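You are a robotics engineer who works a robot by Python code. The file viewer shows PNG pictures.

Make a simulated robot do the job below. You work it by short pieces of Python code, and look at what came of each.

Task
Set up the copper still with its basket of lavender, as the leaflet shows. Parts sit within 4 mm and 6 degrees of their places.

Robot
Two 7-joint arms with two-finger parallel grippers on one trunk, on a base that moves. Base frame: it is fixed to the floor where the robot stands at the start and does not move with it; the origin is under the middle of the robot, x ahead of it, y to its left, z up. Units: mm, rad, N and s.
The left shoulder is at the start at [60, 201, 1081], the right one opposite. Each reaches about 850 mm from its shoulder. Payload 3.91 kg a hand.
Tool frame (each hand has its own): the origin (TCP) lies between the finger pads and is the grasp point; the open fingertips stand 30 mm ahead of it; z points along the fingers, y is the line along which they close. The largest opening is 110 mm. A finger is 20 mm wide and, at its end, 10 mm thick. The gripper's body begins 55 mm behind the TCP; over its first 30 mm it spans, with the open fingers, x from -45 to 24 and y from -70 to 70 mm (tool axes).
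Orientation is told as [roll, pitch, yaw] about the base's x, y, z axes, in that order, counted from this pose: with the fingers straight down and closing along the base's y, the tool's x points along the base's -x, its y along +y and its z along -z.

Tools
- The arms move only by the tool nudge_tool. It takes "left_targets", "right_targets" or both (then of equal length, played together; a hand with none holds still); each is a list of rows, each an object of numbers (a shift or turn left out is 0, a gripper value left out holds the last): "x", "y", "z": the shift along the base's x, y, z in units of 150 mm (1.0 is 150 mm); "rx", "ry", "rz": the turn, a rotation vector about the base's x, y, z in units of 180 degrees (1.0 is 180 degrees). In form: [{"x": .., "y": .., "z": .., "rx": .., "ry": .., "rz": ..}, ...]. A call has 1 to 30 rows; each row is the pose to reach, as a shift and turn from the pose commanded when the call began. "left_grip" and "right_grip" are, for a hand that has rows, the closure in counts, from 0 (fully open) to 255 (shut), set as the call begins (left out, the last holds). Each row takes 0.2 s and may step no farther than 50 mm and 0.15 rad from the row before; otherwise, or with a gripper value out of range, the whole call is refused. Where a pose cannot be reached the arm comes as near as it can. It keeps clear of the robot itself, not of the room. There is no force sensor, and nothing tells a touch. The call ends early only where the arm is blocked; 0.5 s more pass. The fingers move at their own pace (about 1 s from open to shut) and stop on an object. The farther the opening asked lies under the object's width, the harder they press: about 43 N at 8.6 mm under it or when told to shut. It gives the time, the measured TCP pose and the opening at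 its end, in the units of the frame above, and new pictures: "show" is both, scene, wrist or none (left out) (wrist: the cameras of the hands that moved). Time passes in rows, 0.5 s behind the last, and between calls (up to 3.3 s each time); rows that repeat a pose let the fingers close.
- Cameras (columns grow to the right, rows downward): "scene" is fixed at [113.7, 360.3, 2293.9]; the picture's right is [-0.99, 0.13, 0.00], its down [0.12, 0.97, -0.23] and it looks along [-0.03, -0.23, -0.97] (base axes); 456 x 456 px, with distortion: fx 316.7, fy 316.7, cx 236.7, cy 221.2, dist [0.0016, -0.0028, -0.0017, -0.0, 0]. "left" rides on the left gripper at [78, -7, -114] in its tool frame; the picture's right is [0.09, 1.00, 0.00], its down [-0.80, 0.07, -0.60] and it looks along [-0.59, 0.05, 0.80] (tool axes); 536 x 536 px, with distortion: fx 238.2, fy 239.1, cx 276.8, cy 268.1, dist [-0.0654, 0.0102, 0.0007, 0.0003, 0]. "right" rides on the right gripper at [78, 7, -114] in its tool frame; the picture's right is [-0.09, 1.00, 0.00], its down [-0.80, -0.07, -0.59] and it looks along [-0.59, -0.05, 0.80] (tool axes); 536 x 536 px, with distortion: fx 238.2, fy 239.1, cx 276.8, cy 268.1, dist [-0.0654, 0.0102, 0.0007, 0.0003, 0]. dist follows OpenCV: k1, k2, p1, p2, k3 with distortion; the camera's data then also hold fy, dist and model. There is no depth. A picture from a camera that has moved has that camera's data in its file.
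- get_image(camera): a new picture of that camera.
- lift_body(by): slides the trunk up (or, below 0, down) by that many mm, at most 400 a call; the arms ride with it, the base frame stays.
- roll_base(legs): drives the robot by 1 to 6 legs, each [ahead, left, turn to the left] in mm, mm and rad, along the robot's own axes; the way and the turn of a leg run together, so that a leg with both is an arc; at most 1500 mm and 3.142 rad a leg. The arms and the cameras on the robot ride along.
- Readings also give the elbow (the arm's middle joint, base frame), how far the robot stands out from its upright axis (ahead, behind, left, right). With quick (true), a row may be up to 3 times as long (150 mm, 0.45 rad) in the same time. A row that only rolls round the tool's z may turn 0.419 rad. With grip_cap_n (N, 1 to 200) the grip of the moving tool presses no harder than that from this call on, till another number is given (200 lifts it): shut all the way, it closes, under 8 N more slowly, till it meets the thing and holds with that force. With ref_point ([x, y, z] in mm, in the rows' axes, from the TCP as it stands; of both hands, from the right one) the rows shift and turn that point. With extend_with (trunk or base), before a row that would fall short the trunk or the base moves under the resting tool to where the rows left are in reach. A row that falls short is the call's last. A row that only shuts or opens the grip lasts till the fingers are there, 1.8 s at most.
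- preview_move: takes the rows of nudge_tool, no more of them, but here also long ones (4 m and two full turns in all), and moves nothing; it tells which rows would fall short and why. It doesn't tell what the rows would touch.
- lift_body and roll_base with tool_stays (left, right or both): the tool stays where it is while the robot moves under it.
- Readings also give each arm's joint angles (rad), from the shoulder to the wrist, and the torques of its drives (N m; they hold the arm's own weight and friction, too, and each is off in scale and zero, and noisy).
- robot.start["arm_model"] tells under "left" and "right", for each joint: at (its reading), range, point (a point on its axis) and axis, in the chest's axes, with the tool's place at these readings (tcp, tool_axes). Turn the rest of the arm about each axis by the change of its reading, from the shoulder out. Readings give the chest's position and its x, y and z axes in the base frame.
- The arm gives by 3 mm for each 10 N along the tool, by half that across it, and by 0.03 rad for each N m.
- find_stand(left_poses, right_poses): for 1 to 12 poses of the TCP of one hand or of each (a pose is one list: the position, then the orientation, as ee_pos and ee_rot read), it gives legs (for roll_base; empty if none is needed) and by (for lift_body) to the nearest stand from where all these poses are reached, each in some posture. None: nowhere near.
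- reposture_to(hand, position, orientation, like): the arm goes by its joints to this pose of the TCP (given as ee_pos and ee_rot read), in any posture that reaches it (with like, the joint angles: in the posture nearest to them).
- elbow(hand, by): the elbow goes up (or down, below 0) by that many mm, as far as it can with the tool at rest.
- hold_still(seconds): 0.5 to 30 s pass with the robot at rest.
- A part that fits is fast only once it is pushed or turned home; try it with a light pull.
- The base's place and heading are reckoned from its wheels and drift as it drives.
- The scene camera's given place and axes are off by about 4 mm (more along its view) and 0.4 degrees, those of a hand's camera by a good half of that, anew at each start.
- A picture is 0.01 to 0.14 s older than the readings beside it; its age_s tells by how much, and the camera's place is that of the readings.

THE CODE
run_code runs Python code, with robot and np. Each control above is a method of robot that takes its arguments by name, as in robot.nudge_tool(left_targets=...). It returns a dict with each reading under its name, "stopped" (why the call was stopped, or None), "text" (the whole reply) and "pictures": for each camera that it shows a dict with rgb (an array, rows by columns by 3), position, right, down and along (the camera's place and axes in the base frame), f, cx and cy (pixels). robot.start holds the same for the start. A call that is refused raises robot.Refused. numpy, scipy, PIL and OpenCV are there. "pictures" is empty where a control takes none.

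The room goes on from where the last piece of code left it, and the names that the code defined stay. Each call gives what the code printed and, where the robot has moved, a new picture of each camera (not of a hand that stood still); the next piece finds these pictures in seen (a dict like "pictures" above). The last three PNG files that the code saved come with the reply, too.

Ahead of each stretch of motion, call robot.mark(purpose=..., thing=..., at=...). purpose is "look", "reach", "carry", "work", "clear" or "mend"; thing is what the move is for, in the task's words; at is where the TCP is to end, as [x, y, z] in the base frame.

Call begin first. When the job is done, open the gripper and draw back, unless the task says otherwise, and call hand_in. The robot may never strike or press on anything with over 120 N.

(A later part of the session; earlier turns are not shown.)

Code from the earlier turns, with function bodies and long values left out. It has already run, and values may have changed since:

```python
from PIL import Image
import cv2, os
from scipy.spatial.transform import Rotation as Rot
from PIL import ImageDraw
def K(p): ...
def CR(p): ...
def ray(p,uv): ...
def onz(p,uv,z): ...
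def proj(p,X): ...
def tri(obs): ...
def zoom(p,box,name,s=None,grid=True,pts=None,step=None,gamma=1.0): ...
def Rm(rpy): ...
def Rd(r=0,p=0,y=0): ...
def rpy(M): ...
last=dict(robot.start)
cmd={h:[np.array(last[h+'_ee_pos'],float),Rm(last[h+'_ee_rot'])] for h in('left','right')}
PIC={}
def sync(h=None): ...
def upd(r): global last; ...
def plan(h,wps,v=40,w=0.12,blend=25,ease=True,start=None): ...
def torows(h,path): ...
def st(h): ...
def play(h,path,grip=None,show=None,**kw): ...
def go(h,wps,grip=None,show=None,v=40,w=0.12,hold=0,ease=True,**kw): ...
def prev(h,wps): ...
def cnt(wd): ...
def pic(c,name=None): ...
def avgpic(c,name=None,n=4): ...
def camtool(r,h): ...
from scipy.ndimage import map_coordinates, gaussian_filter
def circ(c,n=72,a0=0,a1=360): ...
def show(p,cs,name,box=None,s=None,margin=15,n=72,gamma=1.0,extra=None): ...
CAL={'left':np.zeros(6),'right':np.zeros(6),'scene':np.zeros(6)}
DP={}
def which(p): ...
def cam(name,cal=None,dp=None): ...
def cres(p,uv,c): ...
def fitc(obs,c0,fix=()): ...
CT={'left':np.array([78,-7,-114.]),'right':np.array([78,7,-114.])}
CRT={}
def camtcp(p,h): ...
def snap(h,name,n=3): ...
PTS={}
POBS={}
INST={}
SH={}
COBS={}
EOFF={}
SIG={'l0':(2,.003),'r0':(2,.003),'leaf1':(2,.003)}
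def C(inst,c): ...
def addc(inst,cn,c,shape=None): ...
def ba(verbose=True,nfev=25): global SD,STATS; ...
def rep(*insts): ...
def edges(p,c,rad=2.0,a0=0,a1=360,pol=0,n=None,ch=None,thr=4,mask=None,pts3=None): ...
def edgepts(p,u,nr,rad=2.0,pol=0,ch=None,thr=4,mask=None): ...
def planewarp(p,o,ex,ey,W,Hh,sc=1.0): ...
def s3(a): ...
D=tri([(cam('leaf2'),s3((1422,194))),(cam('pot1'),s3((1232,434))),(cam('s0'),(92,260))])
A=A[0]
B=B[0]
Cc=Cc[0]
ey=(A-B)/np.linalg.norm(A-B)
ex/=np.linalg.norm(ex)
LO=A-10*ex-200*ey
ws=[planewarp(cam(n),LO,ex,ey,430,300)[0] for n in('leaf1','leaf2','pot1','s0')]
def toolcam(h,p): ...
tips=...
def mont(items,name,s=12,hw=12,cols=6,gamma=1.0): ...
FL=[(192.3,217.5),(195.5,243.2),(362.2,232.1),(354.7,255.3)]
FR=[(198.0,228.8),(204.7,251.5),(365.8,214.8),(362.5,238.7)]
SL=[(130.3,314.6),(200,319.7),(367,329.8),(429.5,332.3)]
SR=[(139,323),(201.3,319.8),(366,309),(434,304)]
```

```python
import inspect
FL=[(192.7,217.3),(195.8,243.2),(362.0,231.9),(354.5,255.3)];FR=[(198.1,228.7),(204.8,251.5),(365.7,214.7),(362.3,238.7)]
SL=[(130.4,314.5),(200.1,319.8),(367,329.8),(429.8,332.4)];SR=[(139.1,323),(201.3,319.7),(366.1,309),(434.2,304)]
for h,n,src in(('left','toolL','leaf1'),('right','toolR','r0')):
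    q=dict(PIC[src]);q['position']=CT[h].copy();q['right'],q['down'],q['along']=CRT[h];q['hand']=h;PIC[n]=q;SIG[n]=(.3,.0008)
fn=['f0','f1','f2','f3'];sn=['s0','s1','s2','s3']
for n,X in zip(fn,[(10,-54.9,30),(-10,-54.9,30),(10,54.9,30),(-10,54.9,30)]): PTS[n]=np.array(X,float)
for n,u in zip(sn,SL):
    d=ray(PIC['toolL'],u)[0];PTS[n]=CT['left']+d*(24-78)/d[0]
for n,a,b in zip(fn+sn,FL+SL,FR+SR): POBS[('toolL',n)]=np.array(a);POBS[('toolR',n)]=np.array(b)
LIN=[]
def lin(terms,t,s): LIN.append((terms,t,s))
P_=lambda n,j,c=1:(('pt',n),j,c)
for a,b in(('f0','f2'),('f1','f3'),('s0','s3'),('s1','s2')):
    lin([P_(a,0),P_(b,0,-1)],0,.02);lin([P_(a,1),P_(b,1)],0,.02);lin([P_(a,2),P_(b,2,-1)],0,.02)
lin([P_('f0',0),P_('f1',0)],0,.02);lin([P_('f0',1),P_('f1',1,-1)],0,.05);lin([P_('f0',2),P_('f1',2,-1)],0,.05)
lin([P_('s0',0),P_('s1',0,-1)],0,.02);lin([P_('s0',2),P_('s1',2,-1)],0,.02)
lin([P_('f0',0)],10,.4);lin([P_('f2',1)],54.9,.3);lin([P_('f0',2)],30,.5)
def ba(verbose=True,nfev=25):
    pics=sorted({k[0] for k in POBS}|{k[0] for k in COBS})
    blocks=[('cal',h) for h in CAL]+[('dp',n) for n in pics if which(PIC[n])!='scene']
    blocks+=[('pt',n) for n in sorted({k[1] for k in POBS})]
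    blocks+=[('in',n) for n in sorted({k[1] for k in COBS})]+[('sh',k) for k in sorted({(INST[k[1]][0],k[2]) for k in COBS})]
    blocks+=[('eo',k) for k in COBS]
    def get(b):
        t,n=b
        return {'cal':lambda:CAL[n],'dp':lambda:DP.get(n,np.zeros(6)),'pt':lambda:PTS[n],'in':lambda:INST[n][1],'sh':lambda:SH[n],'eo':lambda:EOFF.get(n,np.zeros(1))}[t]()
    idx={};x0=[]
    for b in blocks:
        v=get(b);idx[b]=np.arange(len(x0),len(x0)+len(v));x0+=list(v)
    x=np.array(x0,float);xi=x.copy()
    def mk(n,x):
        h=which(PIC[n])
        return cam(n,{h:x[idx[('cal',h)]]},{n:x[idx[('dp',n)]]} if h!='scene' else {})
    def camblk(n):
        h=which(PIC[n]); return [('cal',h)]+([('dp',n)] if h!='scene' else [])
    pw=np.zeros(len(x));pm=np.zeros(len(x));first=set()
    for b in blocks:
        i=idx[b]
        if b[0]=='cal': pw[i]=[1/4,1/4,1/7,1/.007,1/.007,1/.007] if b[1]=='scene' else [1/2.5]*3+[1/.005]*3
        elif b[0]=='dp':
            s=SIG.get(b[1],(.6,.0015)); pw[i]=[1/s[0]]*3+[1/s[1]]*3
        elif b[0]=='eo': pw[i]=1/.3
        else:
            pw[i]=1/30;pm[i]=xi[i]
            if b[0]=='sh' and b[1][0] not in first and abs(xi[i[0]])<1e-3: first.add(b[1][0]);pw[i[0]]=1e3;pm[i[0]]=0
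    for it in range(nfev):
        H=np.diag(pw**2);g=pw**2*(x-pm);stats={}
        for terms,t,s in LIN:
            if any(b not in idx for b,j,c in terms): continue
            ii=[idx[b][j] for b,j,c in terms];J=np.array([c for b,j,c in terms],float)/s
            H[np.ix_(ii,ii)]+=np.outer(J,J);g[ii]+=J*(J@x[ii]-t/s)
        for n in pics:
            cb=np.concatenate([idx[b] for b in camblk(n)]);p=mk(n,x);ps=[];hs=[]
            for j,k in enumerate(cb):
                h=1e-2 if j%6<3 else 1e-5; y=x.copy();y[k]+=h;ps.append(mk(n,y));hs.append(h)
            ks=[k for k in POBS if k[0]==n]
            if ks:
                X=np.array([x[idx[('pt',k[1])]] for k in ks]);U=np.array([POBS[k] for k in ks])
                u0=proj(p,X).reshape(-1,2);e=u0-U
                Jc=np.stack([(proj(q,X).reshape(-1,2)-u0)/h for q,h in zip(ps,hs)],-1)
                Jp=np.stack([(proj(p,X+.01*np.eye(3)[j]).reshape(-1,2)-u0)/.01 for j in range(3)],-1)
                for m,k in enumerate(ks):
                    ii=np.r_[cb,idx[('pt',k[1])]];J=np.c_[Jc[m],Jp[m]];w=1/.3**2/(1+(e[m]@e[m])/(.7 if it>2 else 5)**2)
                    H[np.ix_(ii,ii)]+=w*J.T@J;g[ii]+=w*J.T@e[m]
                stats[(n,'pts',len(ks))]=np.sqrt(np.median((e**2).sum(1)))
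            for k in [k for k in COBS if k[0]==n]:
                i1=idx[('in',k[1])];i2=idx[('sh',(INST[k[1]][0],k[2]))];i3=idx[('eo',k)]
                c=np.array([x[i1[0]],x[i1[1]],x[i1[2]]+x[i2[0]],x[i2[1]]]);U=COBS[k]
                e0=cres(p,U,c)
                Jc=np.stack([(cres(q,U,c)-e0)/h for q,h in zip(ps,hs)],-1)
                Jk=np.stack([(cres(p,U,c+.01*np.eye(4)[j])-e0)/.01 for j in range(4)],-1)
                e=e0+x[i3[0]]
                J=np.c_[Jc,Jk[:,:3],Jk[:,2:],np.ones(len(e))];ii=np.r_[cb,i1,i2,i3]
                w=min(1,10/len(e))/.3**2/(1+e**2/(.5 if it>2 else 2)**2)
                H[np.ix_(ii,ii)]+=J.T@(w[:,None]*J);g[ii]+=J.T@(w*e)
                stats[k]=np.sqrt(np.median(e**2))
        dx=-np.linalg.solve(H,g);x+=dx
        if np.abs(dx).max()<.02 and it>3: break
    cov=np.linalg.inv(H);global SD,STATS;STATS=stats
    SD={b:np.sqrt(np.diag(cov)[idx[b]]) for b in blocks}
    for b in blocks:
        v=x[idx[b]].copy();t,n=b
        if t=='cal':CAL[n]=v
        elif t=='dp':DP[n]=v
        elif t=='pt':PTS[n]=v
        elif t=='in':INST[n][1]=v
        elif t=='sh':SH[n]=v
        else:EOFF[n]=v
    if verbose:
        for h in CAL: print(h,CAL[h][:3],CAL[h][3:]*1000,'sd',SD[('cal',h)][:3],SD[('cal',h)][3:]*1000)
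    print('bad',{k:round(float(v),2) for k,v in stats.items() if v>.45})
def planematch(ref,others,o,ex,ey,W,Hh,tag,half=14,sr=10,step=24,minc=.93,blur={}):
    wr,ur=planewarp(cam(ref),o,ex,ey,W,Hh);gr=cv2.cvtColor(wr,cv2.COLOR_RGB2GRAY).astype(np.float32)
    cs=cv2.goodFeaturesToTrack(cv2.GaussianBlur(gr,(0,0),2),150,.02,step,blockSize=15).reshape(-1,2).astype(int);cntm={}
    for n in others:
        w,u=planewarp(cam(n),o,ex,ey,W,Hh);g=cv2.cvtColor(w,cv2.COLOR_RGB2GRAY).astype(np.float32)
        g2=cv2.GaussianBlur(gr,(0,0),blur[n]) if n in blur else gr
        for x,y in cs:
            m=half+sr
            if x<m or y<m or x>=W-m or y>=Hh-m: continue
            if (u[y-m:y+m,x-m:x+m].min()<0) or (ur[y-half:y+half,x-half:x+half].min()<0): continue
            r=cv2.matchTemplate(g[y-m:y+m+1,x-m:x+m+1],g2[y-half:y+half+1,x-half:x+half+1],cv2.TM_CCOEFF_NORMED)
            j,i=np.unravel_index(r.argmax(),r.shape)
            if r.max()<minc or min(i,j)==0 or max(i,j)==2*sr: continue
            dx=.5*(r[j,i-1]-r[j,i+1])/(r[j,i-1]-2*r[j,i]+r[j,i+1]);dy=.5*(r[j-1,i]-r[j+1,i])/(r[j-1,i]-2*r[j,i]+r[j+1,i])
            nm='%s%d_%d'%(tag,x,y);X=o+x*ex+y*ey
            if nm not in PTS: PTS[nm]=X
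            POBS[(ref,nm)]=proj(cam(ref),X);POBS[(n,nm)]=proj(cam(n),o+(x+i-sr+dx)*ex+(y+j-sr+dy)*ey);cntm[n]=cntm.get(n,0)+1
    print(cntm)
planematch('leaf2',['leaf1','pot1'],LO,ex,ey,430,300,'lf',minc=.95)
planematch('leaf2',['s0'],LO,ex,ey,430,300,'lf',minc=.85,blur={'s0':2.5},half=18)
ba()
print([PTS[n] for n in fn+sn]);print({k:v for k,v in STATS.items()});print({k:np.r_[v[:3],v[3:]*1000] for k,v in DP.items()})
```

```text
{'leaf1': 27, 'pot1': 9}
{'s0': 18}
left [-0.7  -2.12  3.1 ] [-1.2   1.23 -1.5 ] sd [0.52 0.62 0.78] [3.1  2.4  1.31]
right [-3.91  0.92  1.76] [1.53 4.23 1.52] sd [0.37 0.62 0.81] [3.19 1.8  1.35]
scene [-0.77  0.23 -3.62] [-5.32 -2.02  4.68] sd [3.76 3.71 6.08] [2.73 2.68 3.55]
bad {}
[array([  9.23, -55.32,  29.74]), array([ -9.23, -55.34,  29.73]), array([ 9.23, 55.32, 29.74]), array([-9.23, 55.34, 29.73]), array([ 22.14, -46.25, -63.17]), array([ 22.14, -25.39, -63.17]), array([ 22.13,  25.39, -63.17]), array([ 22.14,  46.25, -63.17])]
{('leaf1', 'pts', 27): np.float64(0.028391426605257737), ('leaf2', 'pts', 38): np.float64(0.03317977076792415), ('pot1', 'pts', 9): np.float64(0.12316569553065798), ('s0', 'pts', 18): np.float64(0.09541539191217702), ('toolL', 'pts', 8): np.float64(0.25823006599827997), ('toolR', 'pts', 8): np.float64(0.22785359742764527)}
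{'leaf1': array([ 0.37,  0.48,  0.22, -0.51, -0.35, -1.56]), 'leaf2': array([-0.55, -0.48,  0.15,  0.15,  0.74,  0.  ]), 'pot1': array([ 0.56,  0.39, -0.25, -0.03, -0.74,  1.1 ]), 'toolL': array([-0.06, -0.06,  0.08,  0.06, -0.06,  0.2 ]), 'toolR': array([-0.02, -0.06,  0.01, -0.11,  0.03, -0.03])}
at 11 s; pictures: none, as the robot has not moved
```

```python
def gripmask(p,grow=3):
    h=p['hand'];q=toolcam(h,p);w=p.get('w',110)/2;m=np.zeros((536,536),np.uint8)
    def hull(X): cv2.fillConvexPoly(m,cv2.convexHull(proj(q,np.array(X,float)).astype(np.int32)),1)
    for s in(-1,1):
        hull([[x,s*y,z] for x in(-10,10) for y in(w,w+10) for z in(30,-55)])
        hull([[x,s*y,z] for x in(-10,10) for y in(w,w+20) for z in(-3,-55)])
    hull([[x,y,z] for x in(-24,23) for y in(-62,62) for z in(-55,-85)])
    m[345:]=1
    return cv2.dilate(m,np.ones((2*grow+1,)*2,np.uint8))
def obs(n,inst,cn,arcs=((0,360),),rad=2.0,pol=0,ch=None,thr=4):
    p=cam(n);mask=None
    if p.get('hand'):
        if 'gm' not in PIC[n]: PIC[n]['gm']=gripmask(PIC[n])
        gm=PIC[n]['gm'];mask=lambda q: not gm[int(round(q[1])),int(round(q[0]))]
    U=np.vstack([edges(p,C(inst,cn),rad,a0,a1,pol,ch=ch,thr=thr,mask=mask) for a0,a1 in arcs])
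    if len(U)>=5: COBS[(n,inst,cn)]=U
    else: print('few edges',n,inst,cn); COBS.pop((n,inst,cn),None)
def sheet(items,name,size=400,cols=4,margin=10,gamma=1.0):
    tiles=[]
    for n,insts in items:
        insts=[insts] if isinstance(insts,str) else insts
        p=cam(n);cs=[C(i,k[1]) for i in insts for k in SH if k[0]==INST[i][0]]
        u=np.vstack([proj(p,circ(c,40)) for c in cs]);lo=np.maximum(u.min(0)-margin,0);hi=np.minimum(u.max(0)+margin,p['rgb'].shape[0]);w=int((hi-lo).max());x0,y0=((lo+hi)/2-w/2).astype(int);s=size/w
        a=p['rgb']
        if gamma!=1: a=(255*(a/255.)**gamma).astype(np.uint8)
        t=Image.fromarray(a).crop((x0,y0,x0+w,y0+w)).resize((size,size),Image.BICUBIC);d=ImageDraw.Draw(t)
        for X,Y in (u-[x0,y0]+.5)*s: d.ellipse([X-1,Y-1,X+1,Y+1],fill=(0,255,255))
        for k in COBS:
            if k[0]==n and k[1] in insts:
                for X,Y in (COBS[k]-[x0,y0]+.5)*s: d.ellipse([X-1,Y-1,X+1,Y+1],fill=(255,0,255))
        d.text((3,3),'%s %s o=(%d,%d) s=%.2f'%(n,insts[0],x0,y0,s),fill=(255,0,0));tiles.append(t)
    o=Image.new('RGB',(size*min(cols,len(tiles)),size*((len(tiles)-1)//cols+1)))
    for i,t in enumerate(tiles): o.paste(t,(i%cols*size,i//cols*size))
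    o.save(name)
o1=np.array([(829,0),(850,65),(900,145),(980,203),(1050,218),(1130,201),(1230,135),(1310,45)])/3-.5
c=fitc([('leaf2',o1),('pot1',s3([(668,595),(830,435),(994,598),(835,751),(715,480),(945,480)]))],[670,-15,960,48]);print(c);addc('pot','top',c[0])
c=fitc([('leaf2',s3([(905,20),(950,100),(1050,144),(1160,108),(1250,15)])),('pot1',s3([(712,595),(830,477),(950,598),(835,710)]))],[670,-15,950,36]);print(c);addc('pot','bore',c[0])
c=fitc([('l0',np.array([(612,365),(705,298),(813,395),(725,464)])/3+[0,130]-.5),('pot1',s3([(345,235),(490,66),(703,310),(560,486)]))],[540,-42,880,56]);print(c);addc('plate','out',c[0])
c=fitc([('l0',np.array([(694,388),(712,374),(731,390),(714,403)])/3+[0,130]-.5),('pot1',s3([(490,292),(518,259),(560,305),(530,341)]))],[540,-42,880,10]);print(c);addc('plate','hole',c[0])
c=fitc([('r1',np.array([(38,805),(155,707),(252,782),(135,886)])/6+[300,130]-.5),('pot1',s3([(243,560),(305,496),(441,620),(378,682)]))],[540,-140,940,33]);print(c);addc('basket','rim',c[0])
c=fitc([('r1',np.array([(57,375),(215,211),(355,340),(195,509)])/6+[300,130]-.5),('l0',np.array([(438,170),(515,94),(622,205),(480,250)])/3+[0,130]-.5),('pot1',s3([(230,290),(150,375),(100,70)]))],[420,-130,870,45]);print(c);addc('g2','out',c[0],'gasket')
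c=fitc([('r1',np.array([(418,345),(605,158),(722,280),(535,462)])/6+[300,130]-.5),('l0',np.array([(659,185),(748,98),(843,192),(755,279)])/3+[0,130]-.5),('pot1',s3([(270,77),(365,5),(140,5)]))],[420,-30,870,45]);print(c);INST['g1']=['gasket',c[0][:3].copy()]
SH[('gasket','in')]=SH[('gasket','out')]-[0,8]
sheet([('pot1','pot'),('leaf2','pot'),('scene1','pot'),('pot1','plate'),('l0','plate'),('pot1','basket'),('r1','basket'),('r1','g1'),('l0','g1'),('l0','g2'),('r1','g2'),('scene1','g2')],'a.png')
```

```text
(array([676.94, -13.03, 948.3 ,  49.48]), 0.51)
(array([677.6 , -12.95, 941.67,  37.65]), 0.38)
(array([547.87, -41.79, 869.56,  60.64]), 0.16)
(array([547.87, -41.74, 870.28,  11.8 ]), 0.36)
(array([ 568.05, -155.21,  911.02,   35.76]), 0.47)
(array([ 433.64, -133.59,  871.8 ,   46.38]), 0.95)
(array([425.96, -21.4 , 872.83,  46.23]), 0.35)
at 11 s; pictures: a.png
```

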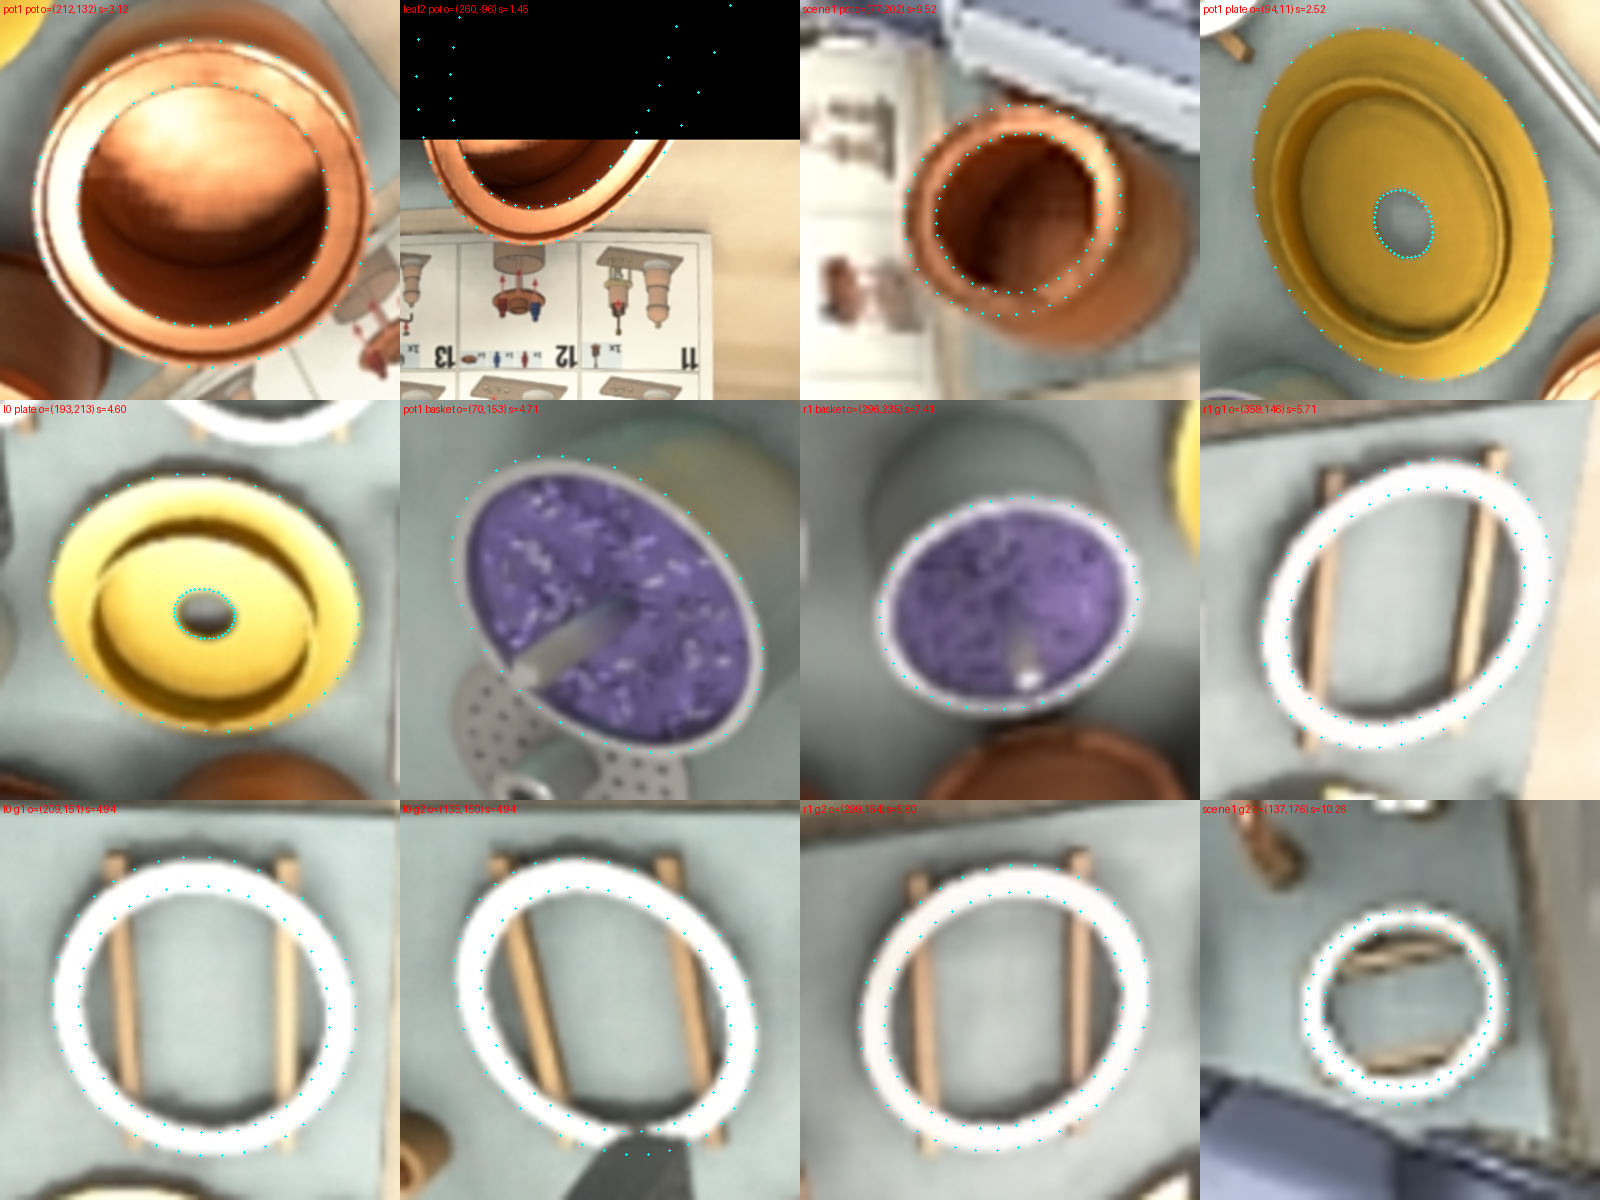

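```python
SH[('gasket','in')]=SH[('gasket','out')]-[0,9]
for n in('pot1','leaf2'):
    obs(n,'pot','top',rad=1.5);obs(n,'pot','bore',rad=1.5,pol=1)
for n in('pot1','l0','r1','s0'):
    obs(n,'plate','out',ch=(1,0.3,-1.3),pol=-1);
for n in('pot1','l0','s0'): obs(n,'plate','hole',ch=(1,0.3,-1.3),pol=1)
for n in('pot1','r1'): obs(n,'basket','rim',pol=-1)
for n in('pot1','l0','r0','r1'):
    for g in('g1','g2'):
        obs(n,g,'out',pol=-1);obs(n,g,'in',pol=1)
obs('scene1','g2','out',pol=-1,rad=1.5);obs('scene1','g2','in',pol=1,rad=1.5)
c=fitc([('l0',np.array([(474,335),(520,240),(650,180),(727,245),(660,345),(560,384)])/3+[280,150]-.5),('s0',np.array([(567,815),(630,752),(690,812),(628,876)])/4+[0,100]-.5)],[455,349,910,60]);print(c);addc('hob','top',c[0])
for nm,a,b,s_ in(('k1',(1008,470),(185,265),(599,610)),('k2',(1279,403),(342,251),(621,684)),('k3',(1098,635),None,(546,669))):
    o=[('r1',np.array(a)/6+[300,130]-.5),('s0',np.array(s_)/4+[0,100]-.5)]
    if b: o.append(('l0',np.array(b)/3+[280,150]-.5))
    X,e=tri([(cam(n),u) for n,u in o]);print(nm,X,e)
    INST[nm]=['sock',X]
SH[('sock','out')]=np.array([0,10.])
X,e=tri([(cam('r1'),np.array((1116,497))/6+[300,130]-.5),(cam('s0'),np.array((590,655))/4+[0,100]-.5)]);print(X,e);addc('ring','out',np.r_[X,24])
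ba();rep()
sheet([('pot1','pot'),('leaf2','pot'),('l0','hob'),('s0','hob'),('r1',['k1','k2','k3','ring']),('l0',['k1','k2','k3','ring']),('s0',['k1','k2','k3','ring']),('r0',['k1','k2','k3','ring'])],'a.png')
```

```text
(array([462.62, 354.22, 906.17,  66.01]), 0.44)
k1 [481.98 130.43 883.6 ] [[-0.3, 0.5], [0.5, 0.1], [-0.2, 0.6]]
k2 [464.31 215.25 883.5 ] [[-0.5, 0.5], [0.3, -0.0], [0.3, 0.3]]
k3 [546.41 188.06 884.02] [[-0.1, 0.2], [0.1, 0.0]]
[497.57 178.33 877.7 ] [[-0.3, 0.7], [0.3, 0.0]]
left [-0.75 -1.93  2.89] [-0.12  1.6  -1.88] sd [0.44 0.51 0.75] [2.2  1.84 1.15]
right [-3.77  1.16  1.63] [2.3  2.77 2.38] sd [0.36 0.55 0.79] [2.22 1.51 1.22]
scene [ 0.42  0.09 -5.38] [-6.48 -1.76  6.37] sd [3.53 3.66 3.94] [2.36 2.51 1.89]
bad {('s0', 'plate', 'out'): 0.71}
pot xy [676.81 -12.74] sd [0.73 0.54] {'top': (949.2, 49.3), 'bore': (942.1, 37.9)}
plate xy [547.94 -41.53] sd [0.75 0.6 ] {'out': (870.8, 60.6), 'hole': (871.5, 11.5)}
basket xy [ 568.65 -155.97] sd [0.74 0.7 ] {'rim': (911.3, 36.0)}
g2 xy [ 433.5  -134.26] sd [0.77 0.66] {'out': (873.2, 45.8), 'in': (873.0, 37.1)}
g1 xy [426.43 -22.28] sd [0.76 0.65] {'out': (873.5, 45.8), 'in': (873.3, 37.1)}
hob xy [462.62 354.22] sd [0. 0.] {'top': (906.2, 66.0)}
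k1 xy [481.98 130.43] sd [0. 0.] {'out': (883.6, 10.0)}
k2 xy [464.31 215.25] sd [0. 0.] {'out': (883.5, 10.0)}
k3 xy [546.41 188.06] sd [0. 0.] {'out': (884.0, 10.0)}
ring xy [497.57 178.33] sd [0. 0.] {'out': (877.7, 24.0)}
at 11 s; pictures: a.png
```

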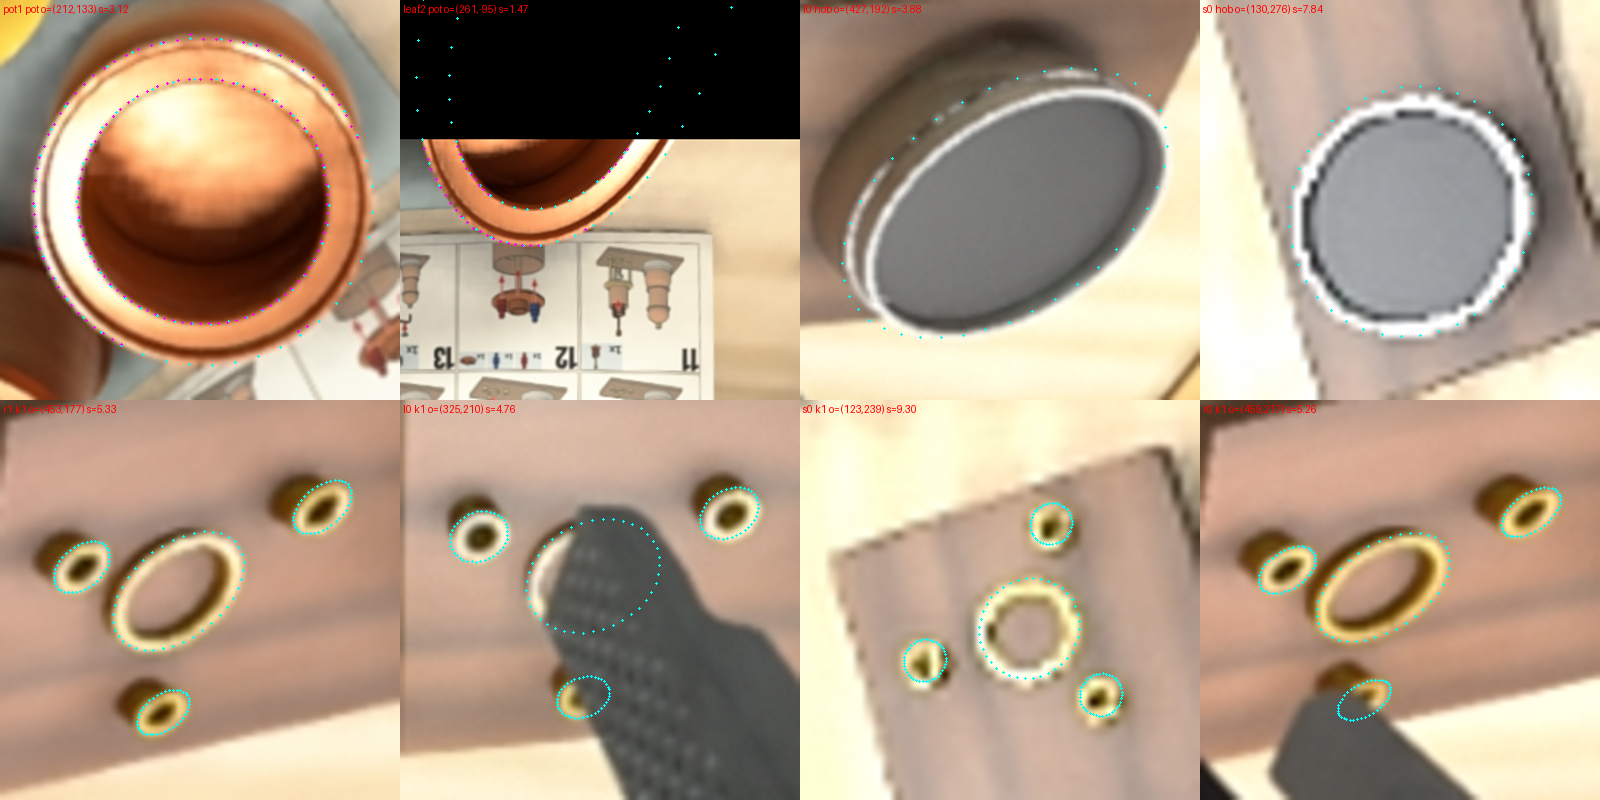

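```python
def truepose(n):
    h=PIC[n]['hand'];p=cam(n,{h:np.zeros(6)});return camtcp(p,h)
def resync(n,rot=False):
    h=PIC[n]['hand'];t,M=truepose(n)
    if n not in DP:
        t=(t+PIC[n]['ee'])/2
    print('resync',t-cmd[h][0],1000*Rot.from_matrix(M@cmd[h][1].T).as_rotvec());cmd[h][0]=t.copy()
    if rot: cmd[h][1]=M
print('tray corner',tri([(cam('l0'),(289,153)),(cam('r0'),(434.5,187)),(cam('r1'),(427.3,144))]))
print('tray far corner',tri([(cam('pot1'),s3((1050,532))),(cam('scene1'),(94.3,243.8))]))
print('board',tri([(cam('l0'),(325,202)),(cam('r0'),(460.5,221.5)),(cam('r1'),(453.5,180))]))
x,y=INST['pot'][1][:2]
for z in (853,860,880,900,915,925): 
    X=onz(cam('pot1'),s3((835,389)),z);X2=onz(cam('scene1'),np.array((322,1157))/9+[70,110]-.5,z);print(z,np.linalg.norm(X[:2]-[x,y]),np.linalg.norm(X2[:2]-[x,y]))
show('pot1',[(x,y,855,55),(x,y,915,55)],'a.png',box=(200,110,350,260))
show('scene1',[(x,y,855,55),(x,y,915,55)],'b.png',box=(80,200,130,250))
```

```text
tray corner (array([365.49,  30.72, 859.  ]), [[0.1, 0.2], [0.4, 0.1], [-0.5, -0.2]])
tray far corner (array([735.11,  56.13, 860.19]), [[0.9, 1.0], [0.4, -0.1]])
board (array([430.99,  95.56, 864.94]), [[-0.1, 0.4], [0.4, -0.2], [-0.3, -0.2]])
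853 50.79509368079769 48.56962341018801
860 51.50125289694071 49.527144428698335
880 53.51885335587085 53.23889299066091
900 55.536457471302334 58.166434624576574
915 57.04966272408181 62.489840116964444
925 58.05846717680608 65.61319864719668
at 11 s; pictures: a.png, b.png
```

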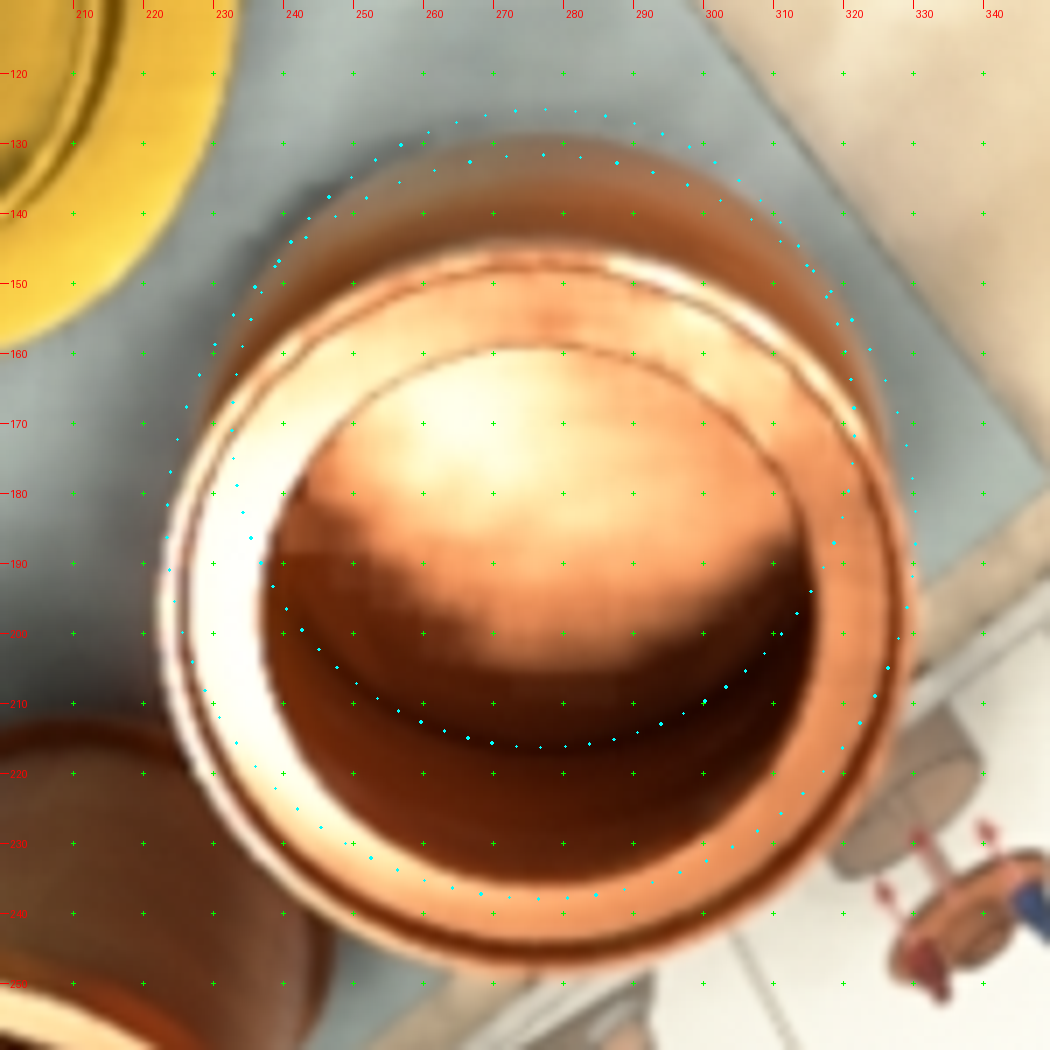

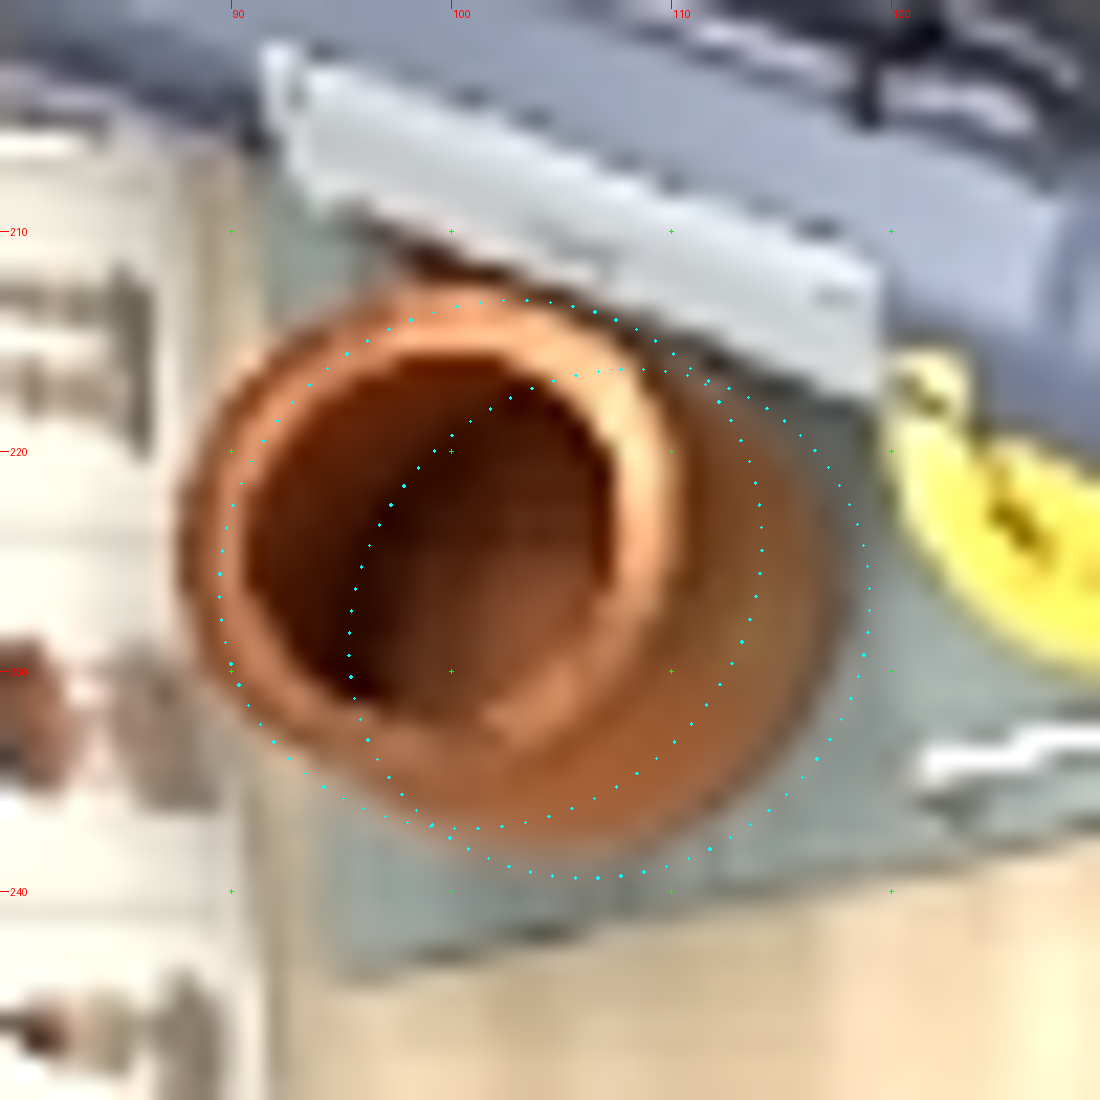

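```python
resync('pot1')
x,y=INST['pot'][1][:2]
robot.mark(purpose='reach',thing='copper pot',at=[x,y,964])
r=go('left',[([x,y,964],None)],v=30)
p=snap('left','pot2')
sheet([('pot2','pot')],'a.png',size=1000,margin=50)
```

```text
resync [0.08 3.5  2.91] [-5.12  3.72  1.97]
left pos [676.4 -15.5 962.3] rpy° [ -0.34  -0.11 -44.81] w 109.8 err [-0.41 -2.76 -1.7 ] | q [-0.32, 1.25, 0.12, 0.82, -0.47, 1.24, -0.22] elbow [423.0, 142.7, 1269.3] chest [61.7, 0.6, 1135.1] stopped None t 12.1
pot2 camTCP-cmd [-0.08 -2.42  0.1 ] ee-cmd [-0.41 -2.76 -1.7 ] rot cam-cmd(mrad) [-4.84  4.07  1.73] ee [-5.66  2.82  3.39]
at 12 s; pictures: scene, left, a.png
```

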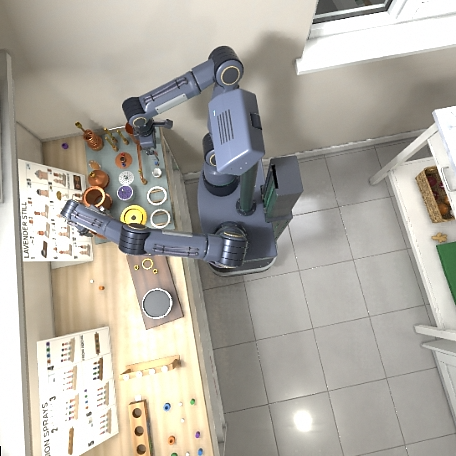

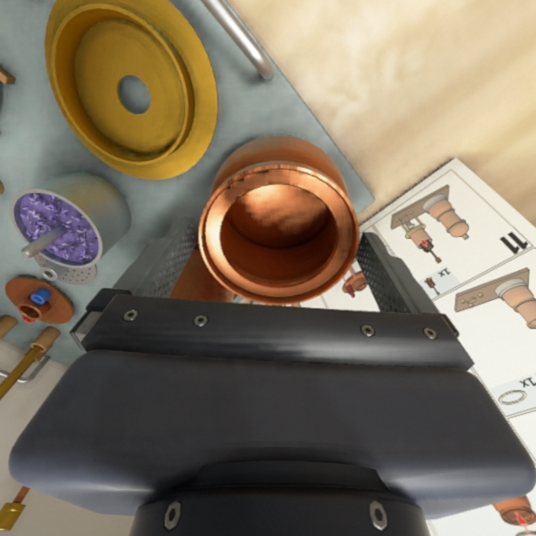

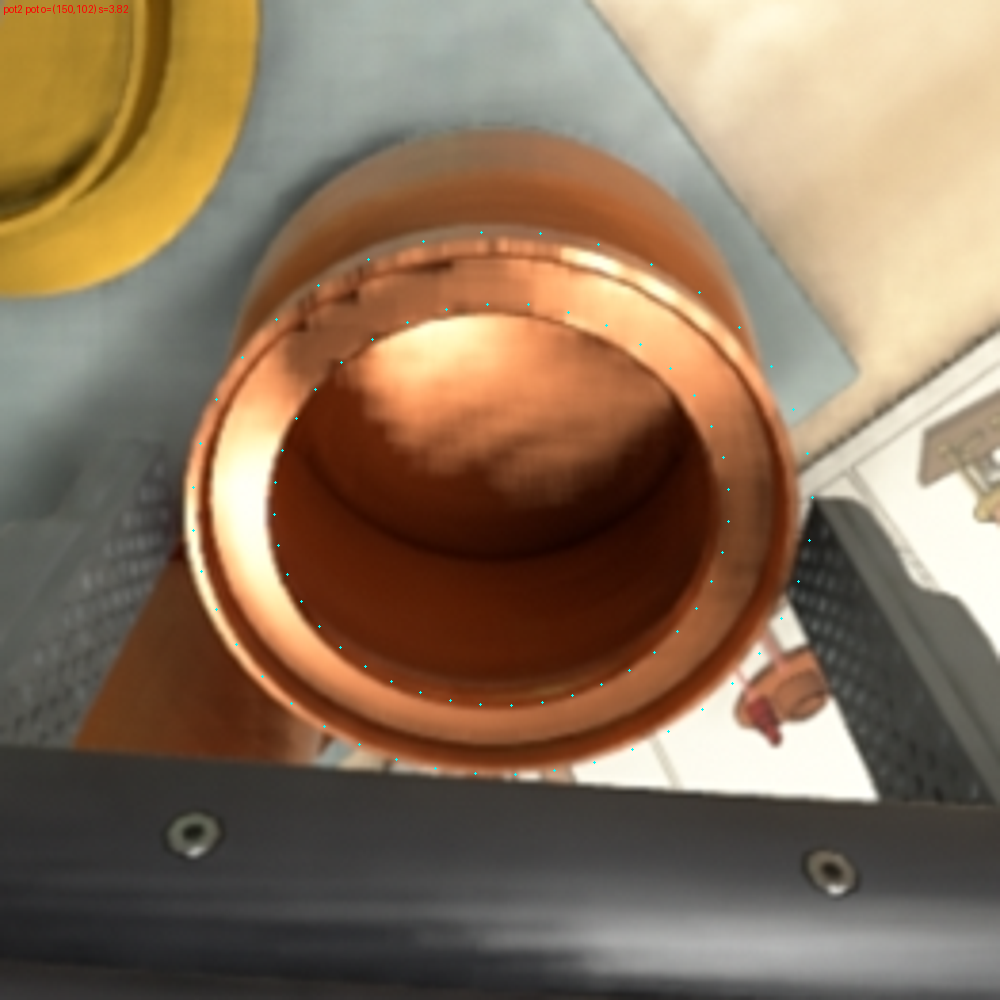

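```python
for it in range(2):
    obs('pot2','pot','bore',rad=4 if it==0 else 1.5,pol=1)
    obs('pot2','plate','out',ch=(1,0.3,-1.3),pol=-1,rad=3);obs('pot2','plate','hole',ch=(1,0.3,-1.3),pol=1,rad=3)
    if it: obs('pot2','pot','top',rad=1.5);obs('pot2','basket','rim',pol=-1);planematch('leaf2',['pot2'],LO,ex,ey,430,300,'lf',minc=.95)
    ba(it==1)
rep('pot','plate','basket');print({k:np.r_[v[:3],v[3:]*1000] for k,v in DP.items()})
def intool(n,X):
    t,M=truepose(n);return (np.array(X)-t)@M
print(intool('pot2',INST['pot'][1]),truepose('pot2')[0]-cmd['left'][0])
sheet([('pot2','pot'),('pot2','plate'),('pot2','basket')],'a.png',size=550)
```

```text
bad {('s0', 'plate', 'out'): 0.69}
{'pot2': 3}
left [-0.64 -1.95  2.47] [-0.63  1.14 -1.92] sd [0.42 0.47 0.72] [1.83 1.69 1.12]
right [-3.81  1.11  1.28] [1.57 2.92 2.37] sd [0.35 0.52 0.76] [2.02 1.49 1.22]
scene [ 0.03 -0.27 -2.91] [-6.37 -2.01  6.69] sd [3.52 3.65 3.75] [2.34 2.49 1.84]
bad {('s0', 'plate', 'out'): 0.68}
pot xy [676.31 -13.08] sd [0.61 0.48] {'top': (950.1, 49.0), 'bore': (943.5, 37.6)}
plate xy [547.71 -41.88] sd [0.62 0.52] {'out': (872.3, 60.3), 'hole': (872.1, 11.7)}
basket xy [ 568.28 -156.09] sd [0.62 0.64] {'rim': (912.2, 35.9)}
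{'leaf1': array([ 0.43,  0.03,  0.51, -0.08, -0.33, -0.25]), 'leaf2': array([-1.02, -0.52,  0.32,  0.38,  0.68, -0.74]), 'pot1': array([ 0.6 , -0.11, -0.38, -0.61,  0.33,  1.19]), 'toolL': array([-0.14, -0.11,  0.14, -0.07, -0.13,  0.33]), 'toolR': array([ 0.02, -0.04, -0.  , -0.19,  0.09, -0.28]), 'l0': array([ 0.11, -0.62,  1.69, -1.57,  0.05,  0.9 ]), 'r0': array([ 0.24, -0.04,  0.62,  0.13, -0.11, -0.18]), 'r1': array([ 0.14, -0.07, -0.09, -0.36, -0.17, -0.95]), 'pot2': array([ 0.21,  0.76, -0.13,  0.6 , -0.64,  0.79])}
[ 1.38  0.4  13.88] [ 0.25 -1.54 -0.02]
at 12 s; pictures: a.png
```

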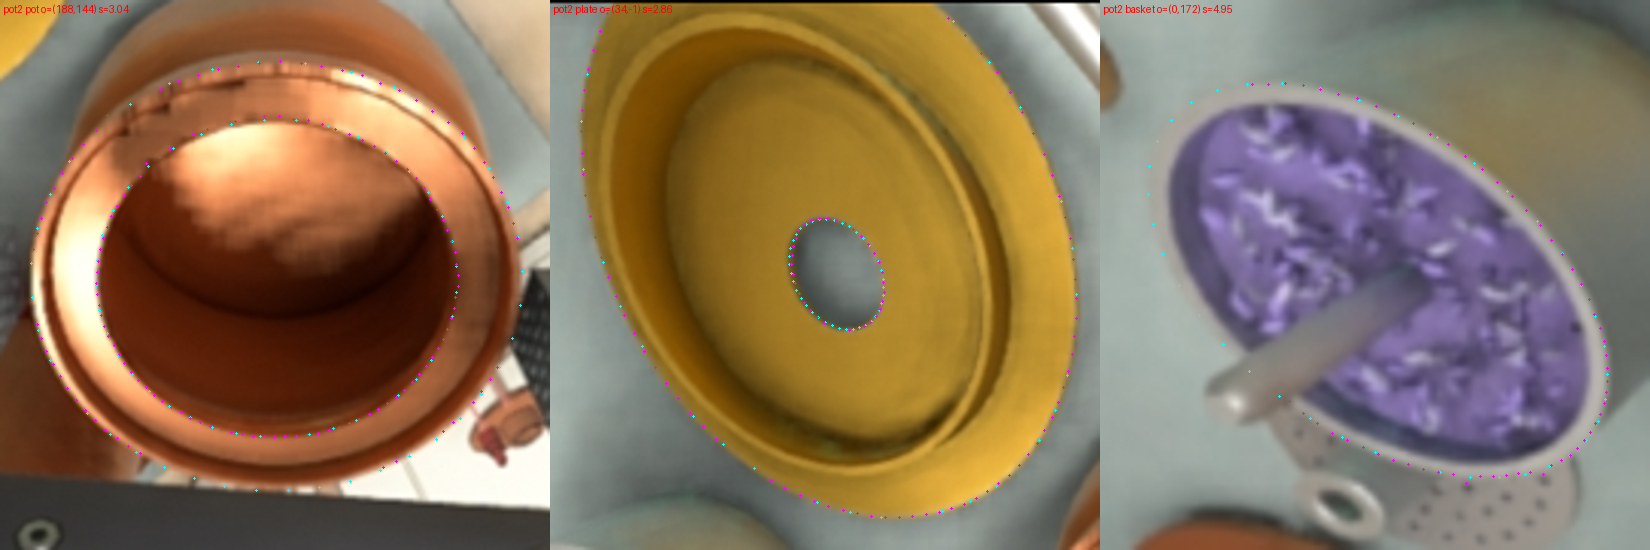

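```python
def grip(h,c,cap=None,n=1):
    a={h+'_targets':[dict(x=0)]*n,h+'_grip':int(c)}
    if cap: a['grip_cap_n']=cap
    r=upd(robot.nudge_tool(**a));st(h);return r
cmd['left'][0]=cmd['left'][0]+np.array([0.2,-1.0,0])
r=grip('left',255)
robot.mark(purpose='carry',thing='copper pot',at=[462,354,1010])
c0=cmd['left'][0]
if 93<last['left_grip_width']<101:
    r=go('left',[(c0+[0,0,60],None,25),([640,50,1050],None),([510,285,1050],None)])
    p=snap('left','hob1');zoom(p,(0,0,536,320),'a.png',s=3)
```

```text
left pos [676.7 -15.1 962.3] rpy° [ -0.29  -0.06 -44.86] w 97.7 err [-0.31 -1.36 -1.7 ] | q [-0.32, 1.25, 0.12, 0.82, -0.47, 1.24, -0.23] elbow [423.0, 142.7, 1269.3] chest [61.7, 0.6, 1135.1] stopped None t 13.3
left pos [ 509.4  284.1 1049.3] rpy° [ -0.29   0.11 -44.86] w 97.6 err [-0.6 -0.9 -0.7] | q [0.16, 0.39, 0.09, 1.76, -0.45, 1.01, -0.62] elbow [246.8, 325.6, 1420.6] chest [61.0, -0.8, 1134.8] stopped None t 17.1
hob1 camTCP-cmd [ 0.72 -0.9   0.44] ee-cmd [-0.6 -0.9 -0.7] rot cam-cmd(mrad) [-1.86  2.59  0.24] ee [-2.13  4.95  2.4 ]
at 17 s; pictures: scene, left, a.png
```

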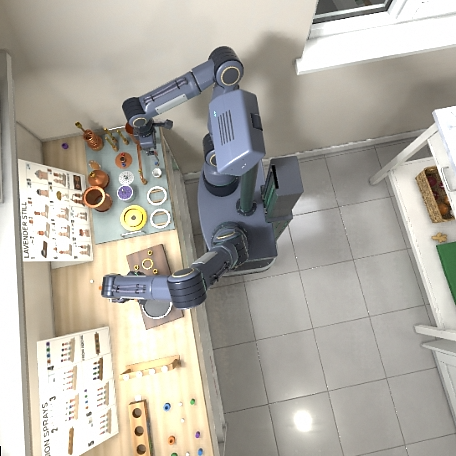

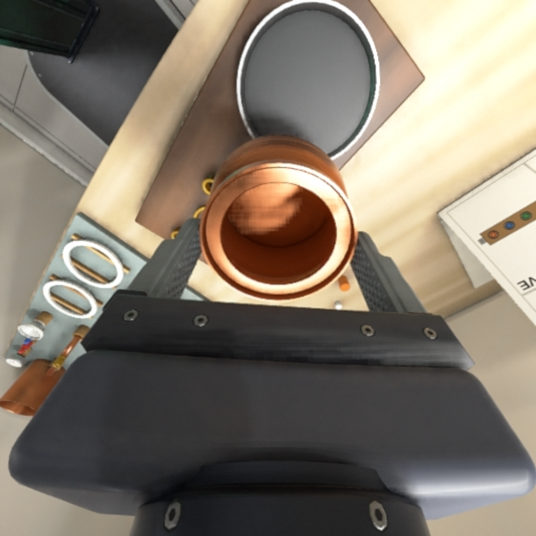

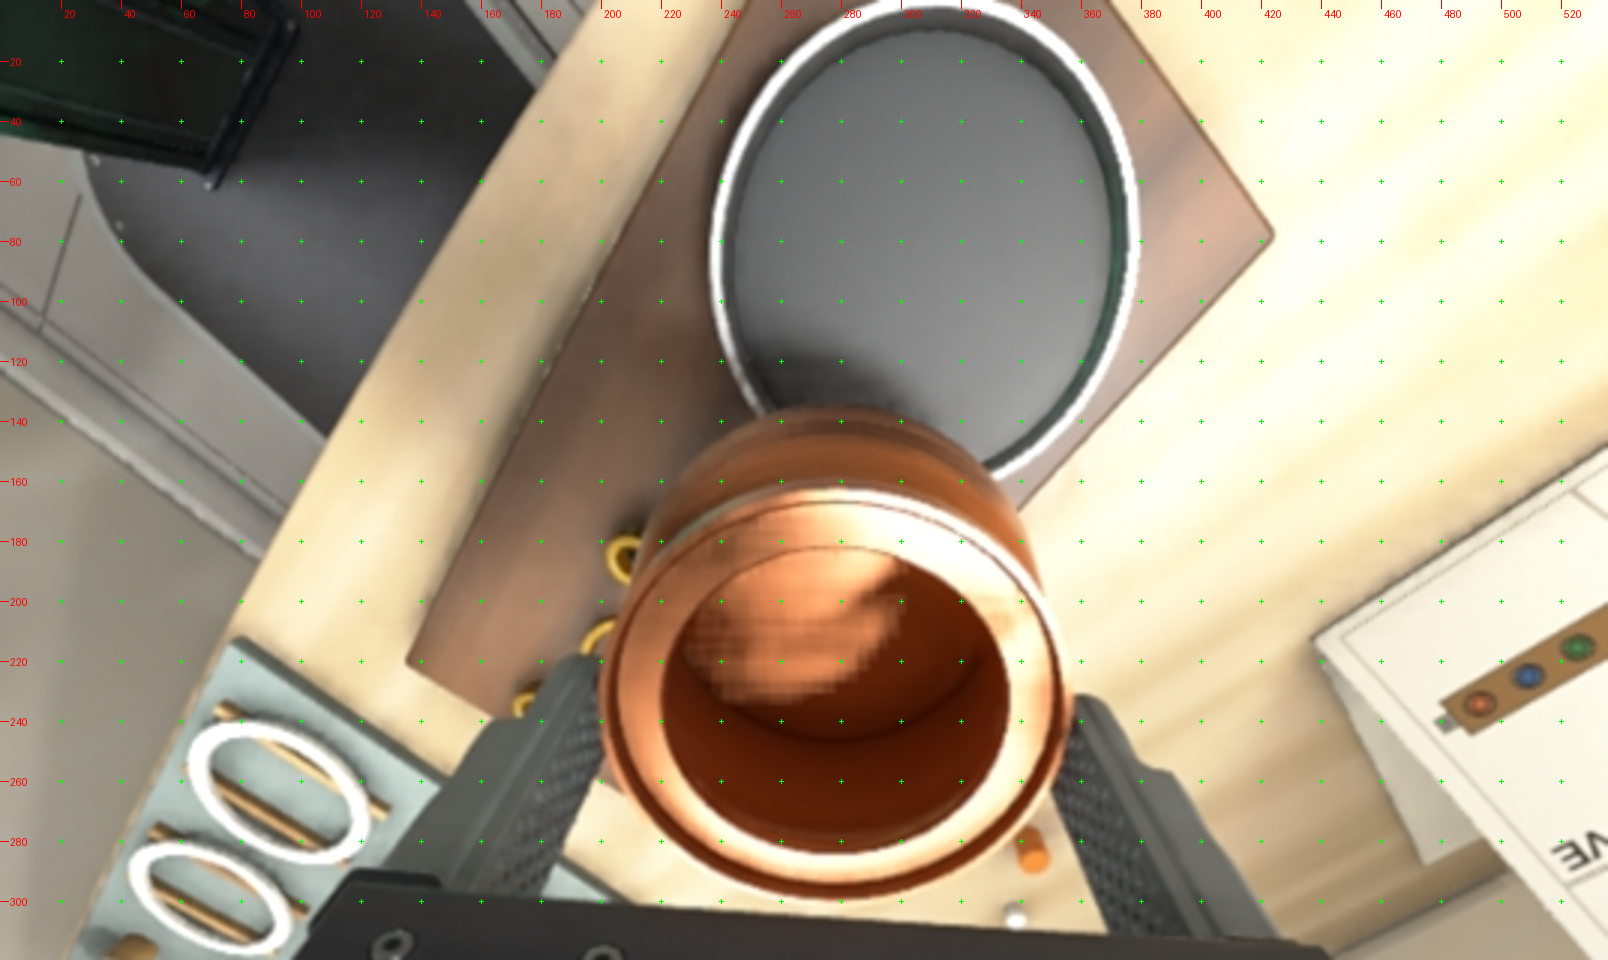

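```python
PIC['s2']=avgpic('scene',n=6)
for n in('hob1',):
    for g in('g1','g2'):
        obs(n,g,'out',pol=-1);obs(n,g,'in',pol=1)
def addpt(nm,o):
    for n,u in o: POBS[(n,nm)]=np.array(u,float)
    X,e=tri([(cam(k[0]),u) for k,u in POBS.items() if k[1]==nm]);PTS[nm]=X;print(nm,X,e)
addpt('trayFL',[('l0',(289,153)),('r0',(434.5,187)),('r1',(427.3,144)),('hob1',s3((236,637)))])
addpt('boardFR',[('l0',(325,202)),('r0',(460.5,221.5)),('r1',(453.5,180)),('hob1',s3((406,661)))])
c=fitc([('l0',np.array([(485,330),(530,255),(660,193),(727,245),(660,345),(560,384)])/3+[280,150]-.5),('hob1',s3([(710,260),(1141,230),(800,55),(1060,440),(1080,65)]))],[462,354,912,62]);print(c)
INST['hob'][1]=c[0][:3].copy();SH[('hob','top')]=np.array([0,c[0][3]]);SH[('hob','in')]=np.array([0,c[0][3]-3.5])
for n in('l0','hob1'):
    obs(n,'hob','in',pol=1,rad=2);obs(n,'hob','top',pol=-1,rad=2)
ba();rep('hob')
c=fitc([('l0',np.array([(498,335),(560,372),(640,345),(705,260)])/3+[280,150]-.5),('hob1',s3([(737,260),(1112,230),(925,29),(800,90),(1060,400)]))],np.r_[INST['hob'][1][:2],905,58],fix=(0,1));print(c)
sheet([('hob1','hob'),('l0','hob')],'a.png',size=800)
```

```text
trayFL [366.64  32.57 854.8 ] [[1.4, 0.5], [-0.1, -0.2], [-0.9, -0.1], [-0.6, 0.4]]
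boardFR [430.61  95.24 865.71] [[0.0, 0.3], [0.4, -0.3], [-0.2, -0.3], [0.3, 0.6]]
(array([465.54, 355.52, 909.84,  62.12]), 0.88)
left [-0.37 -2.08  2.42] [-1.87 -0.51 -1.88] sd [0.41 0.46 0.71] [1.61 1.48 1.05]
right [-3.93  0.88  1.28] [0.57 3.66 2.26] sd [0.35 0.51 0.76] [1.94 1.44 1.18]
scene [ 0.09 -0.14 -2.85] [-6.71 -2.14  7.69] sd [3.5  3.65 3.56] [2.33 2.49 1.77]
bad {('l0', 'pts', 2): 0.74, ('r1', 'pts', 2): 0.46, ('s0', 'plate', 'out'): 0.68}
hob xy [464.12 354.98] sd [0.68 0.72] {'top': (913.5, 61.2), 'in': (913.1, 58.2)}
(array([464.12, 354.98, 906.65,  55.55]), 0.56)
at 17 s; pictures: a.png
```

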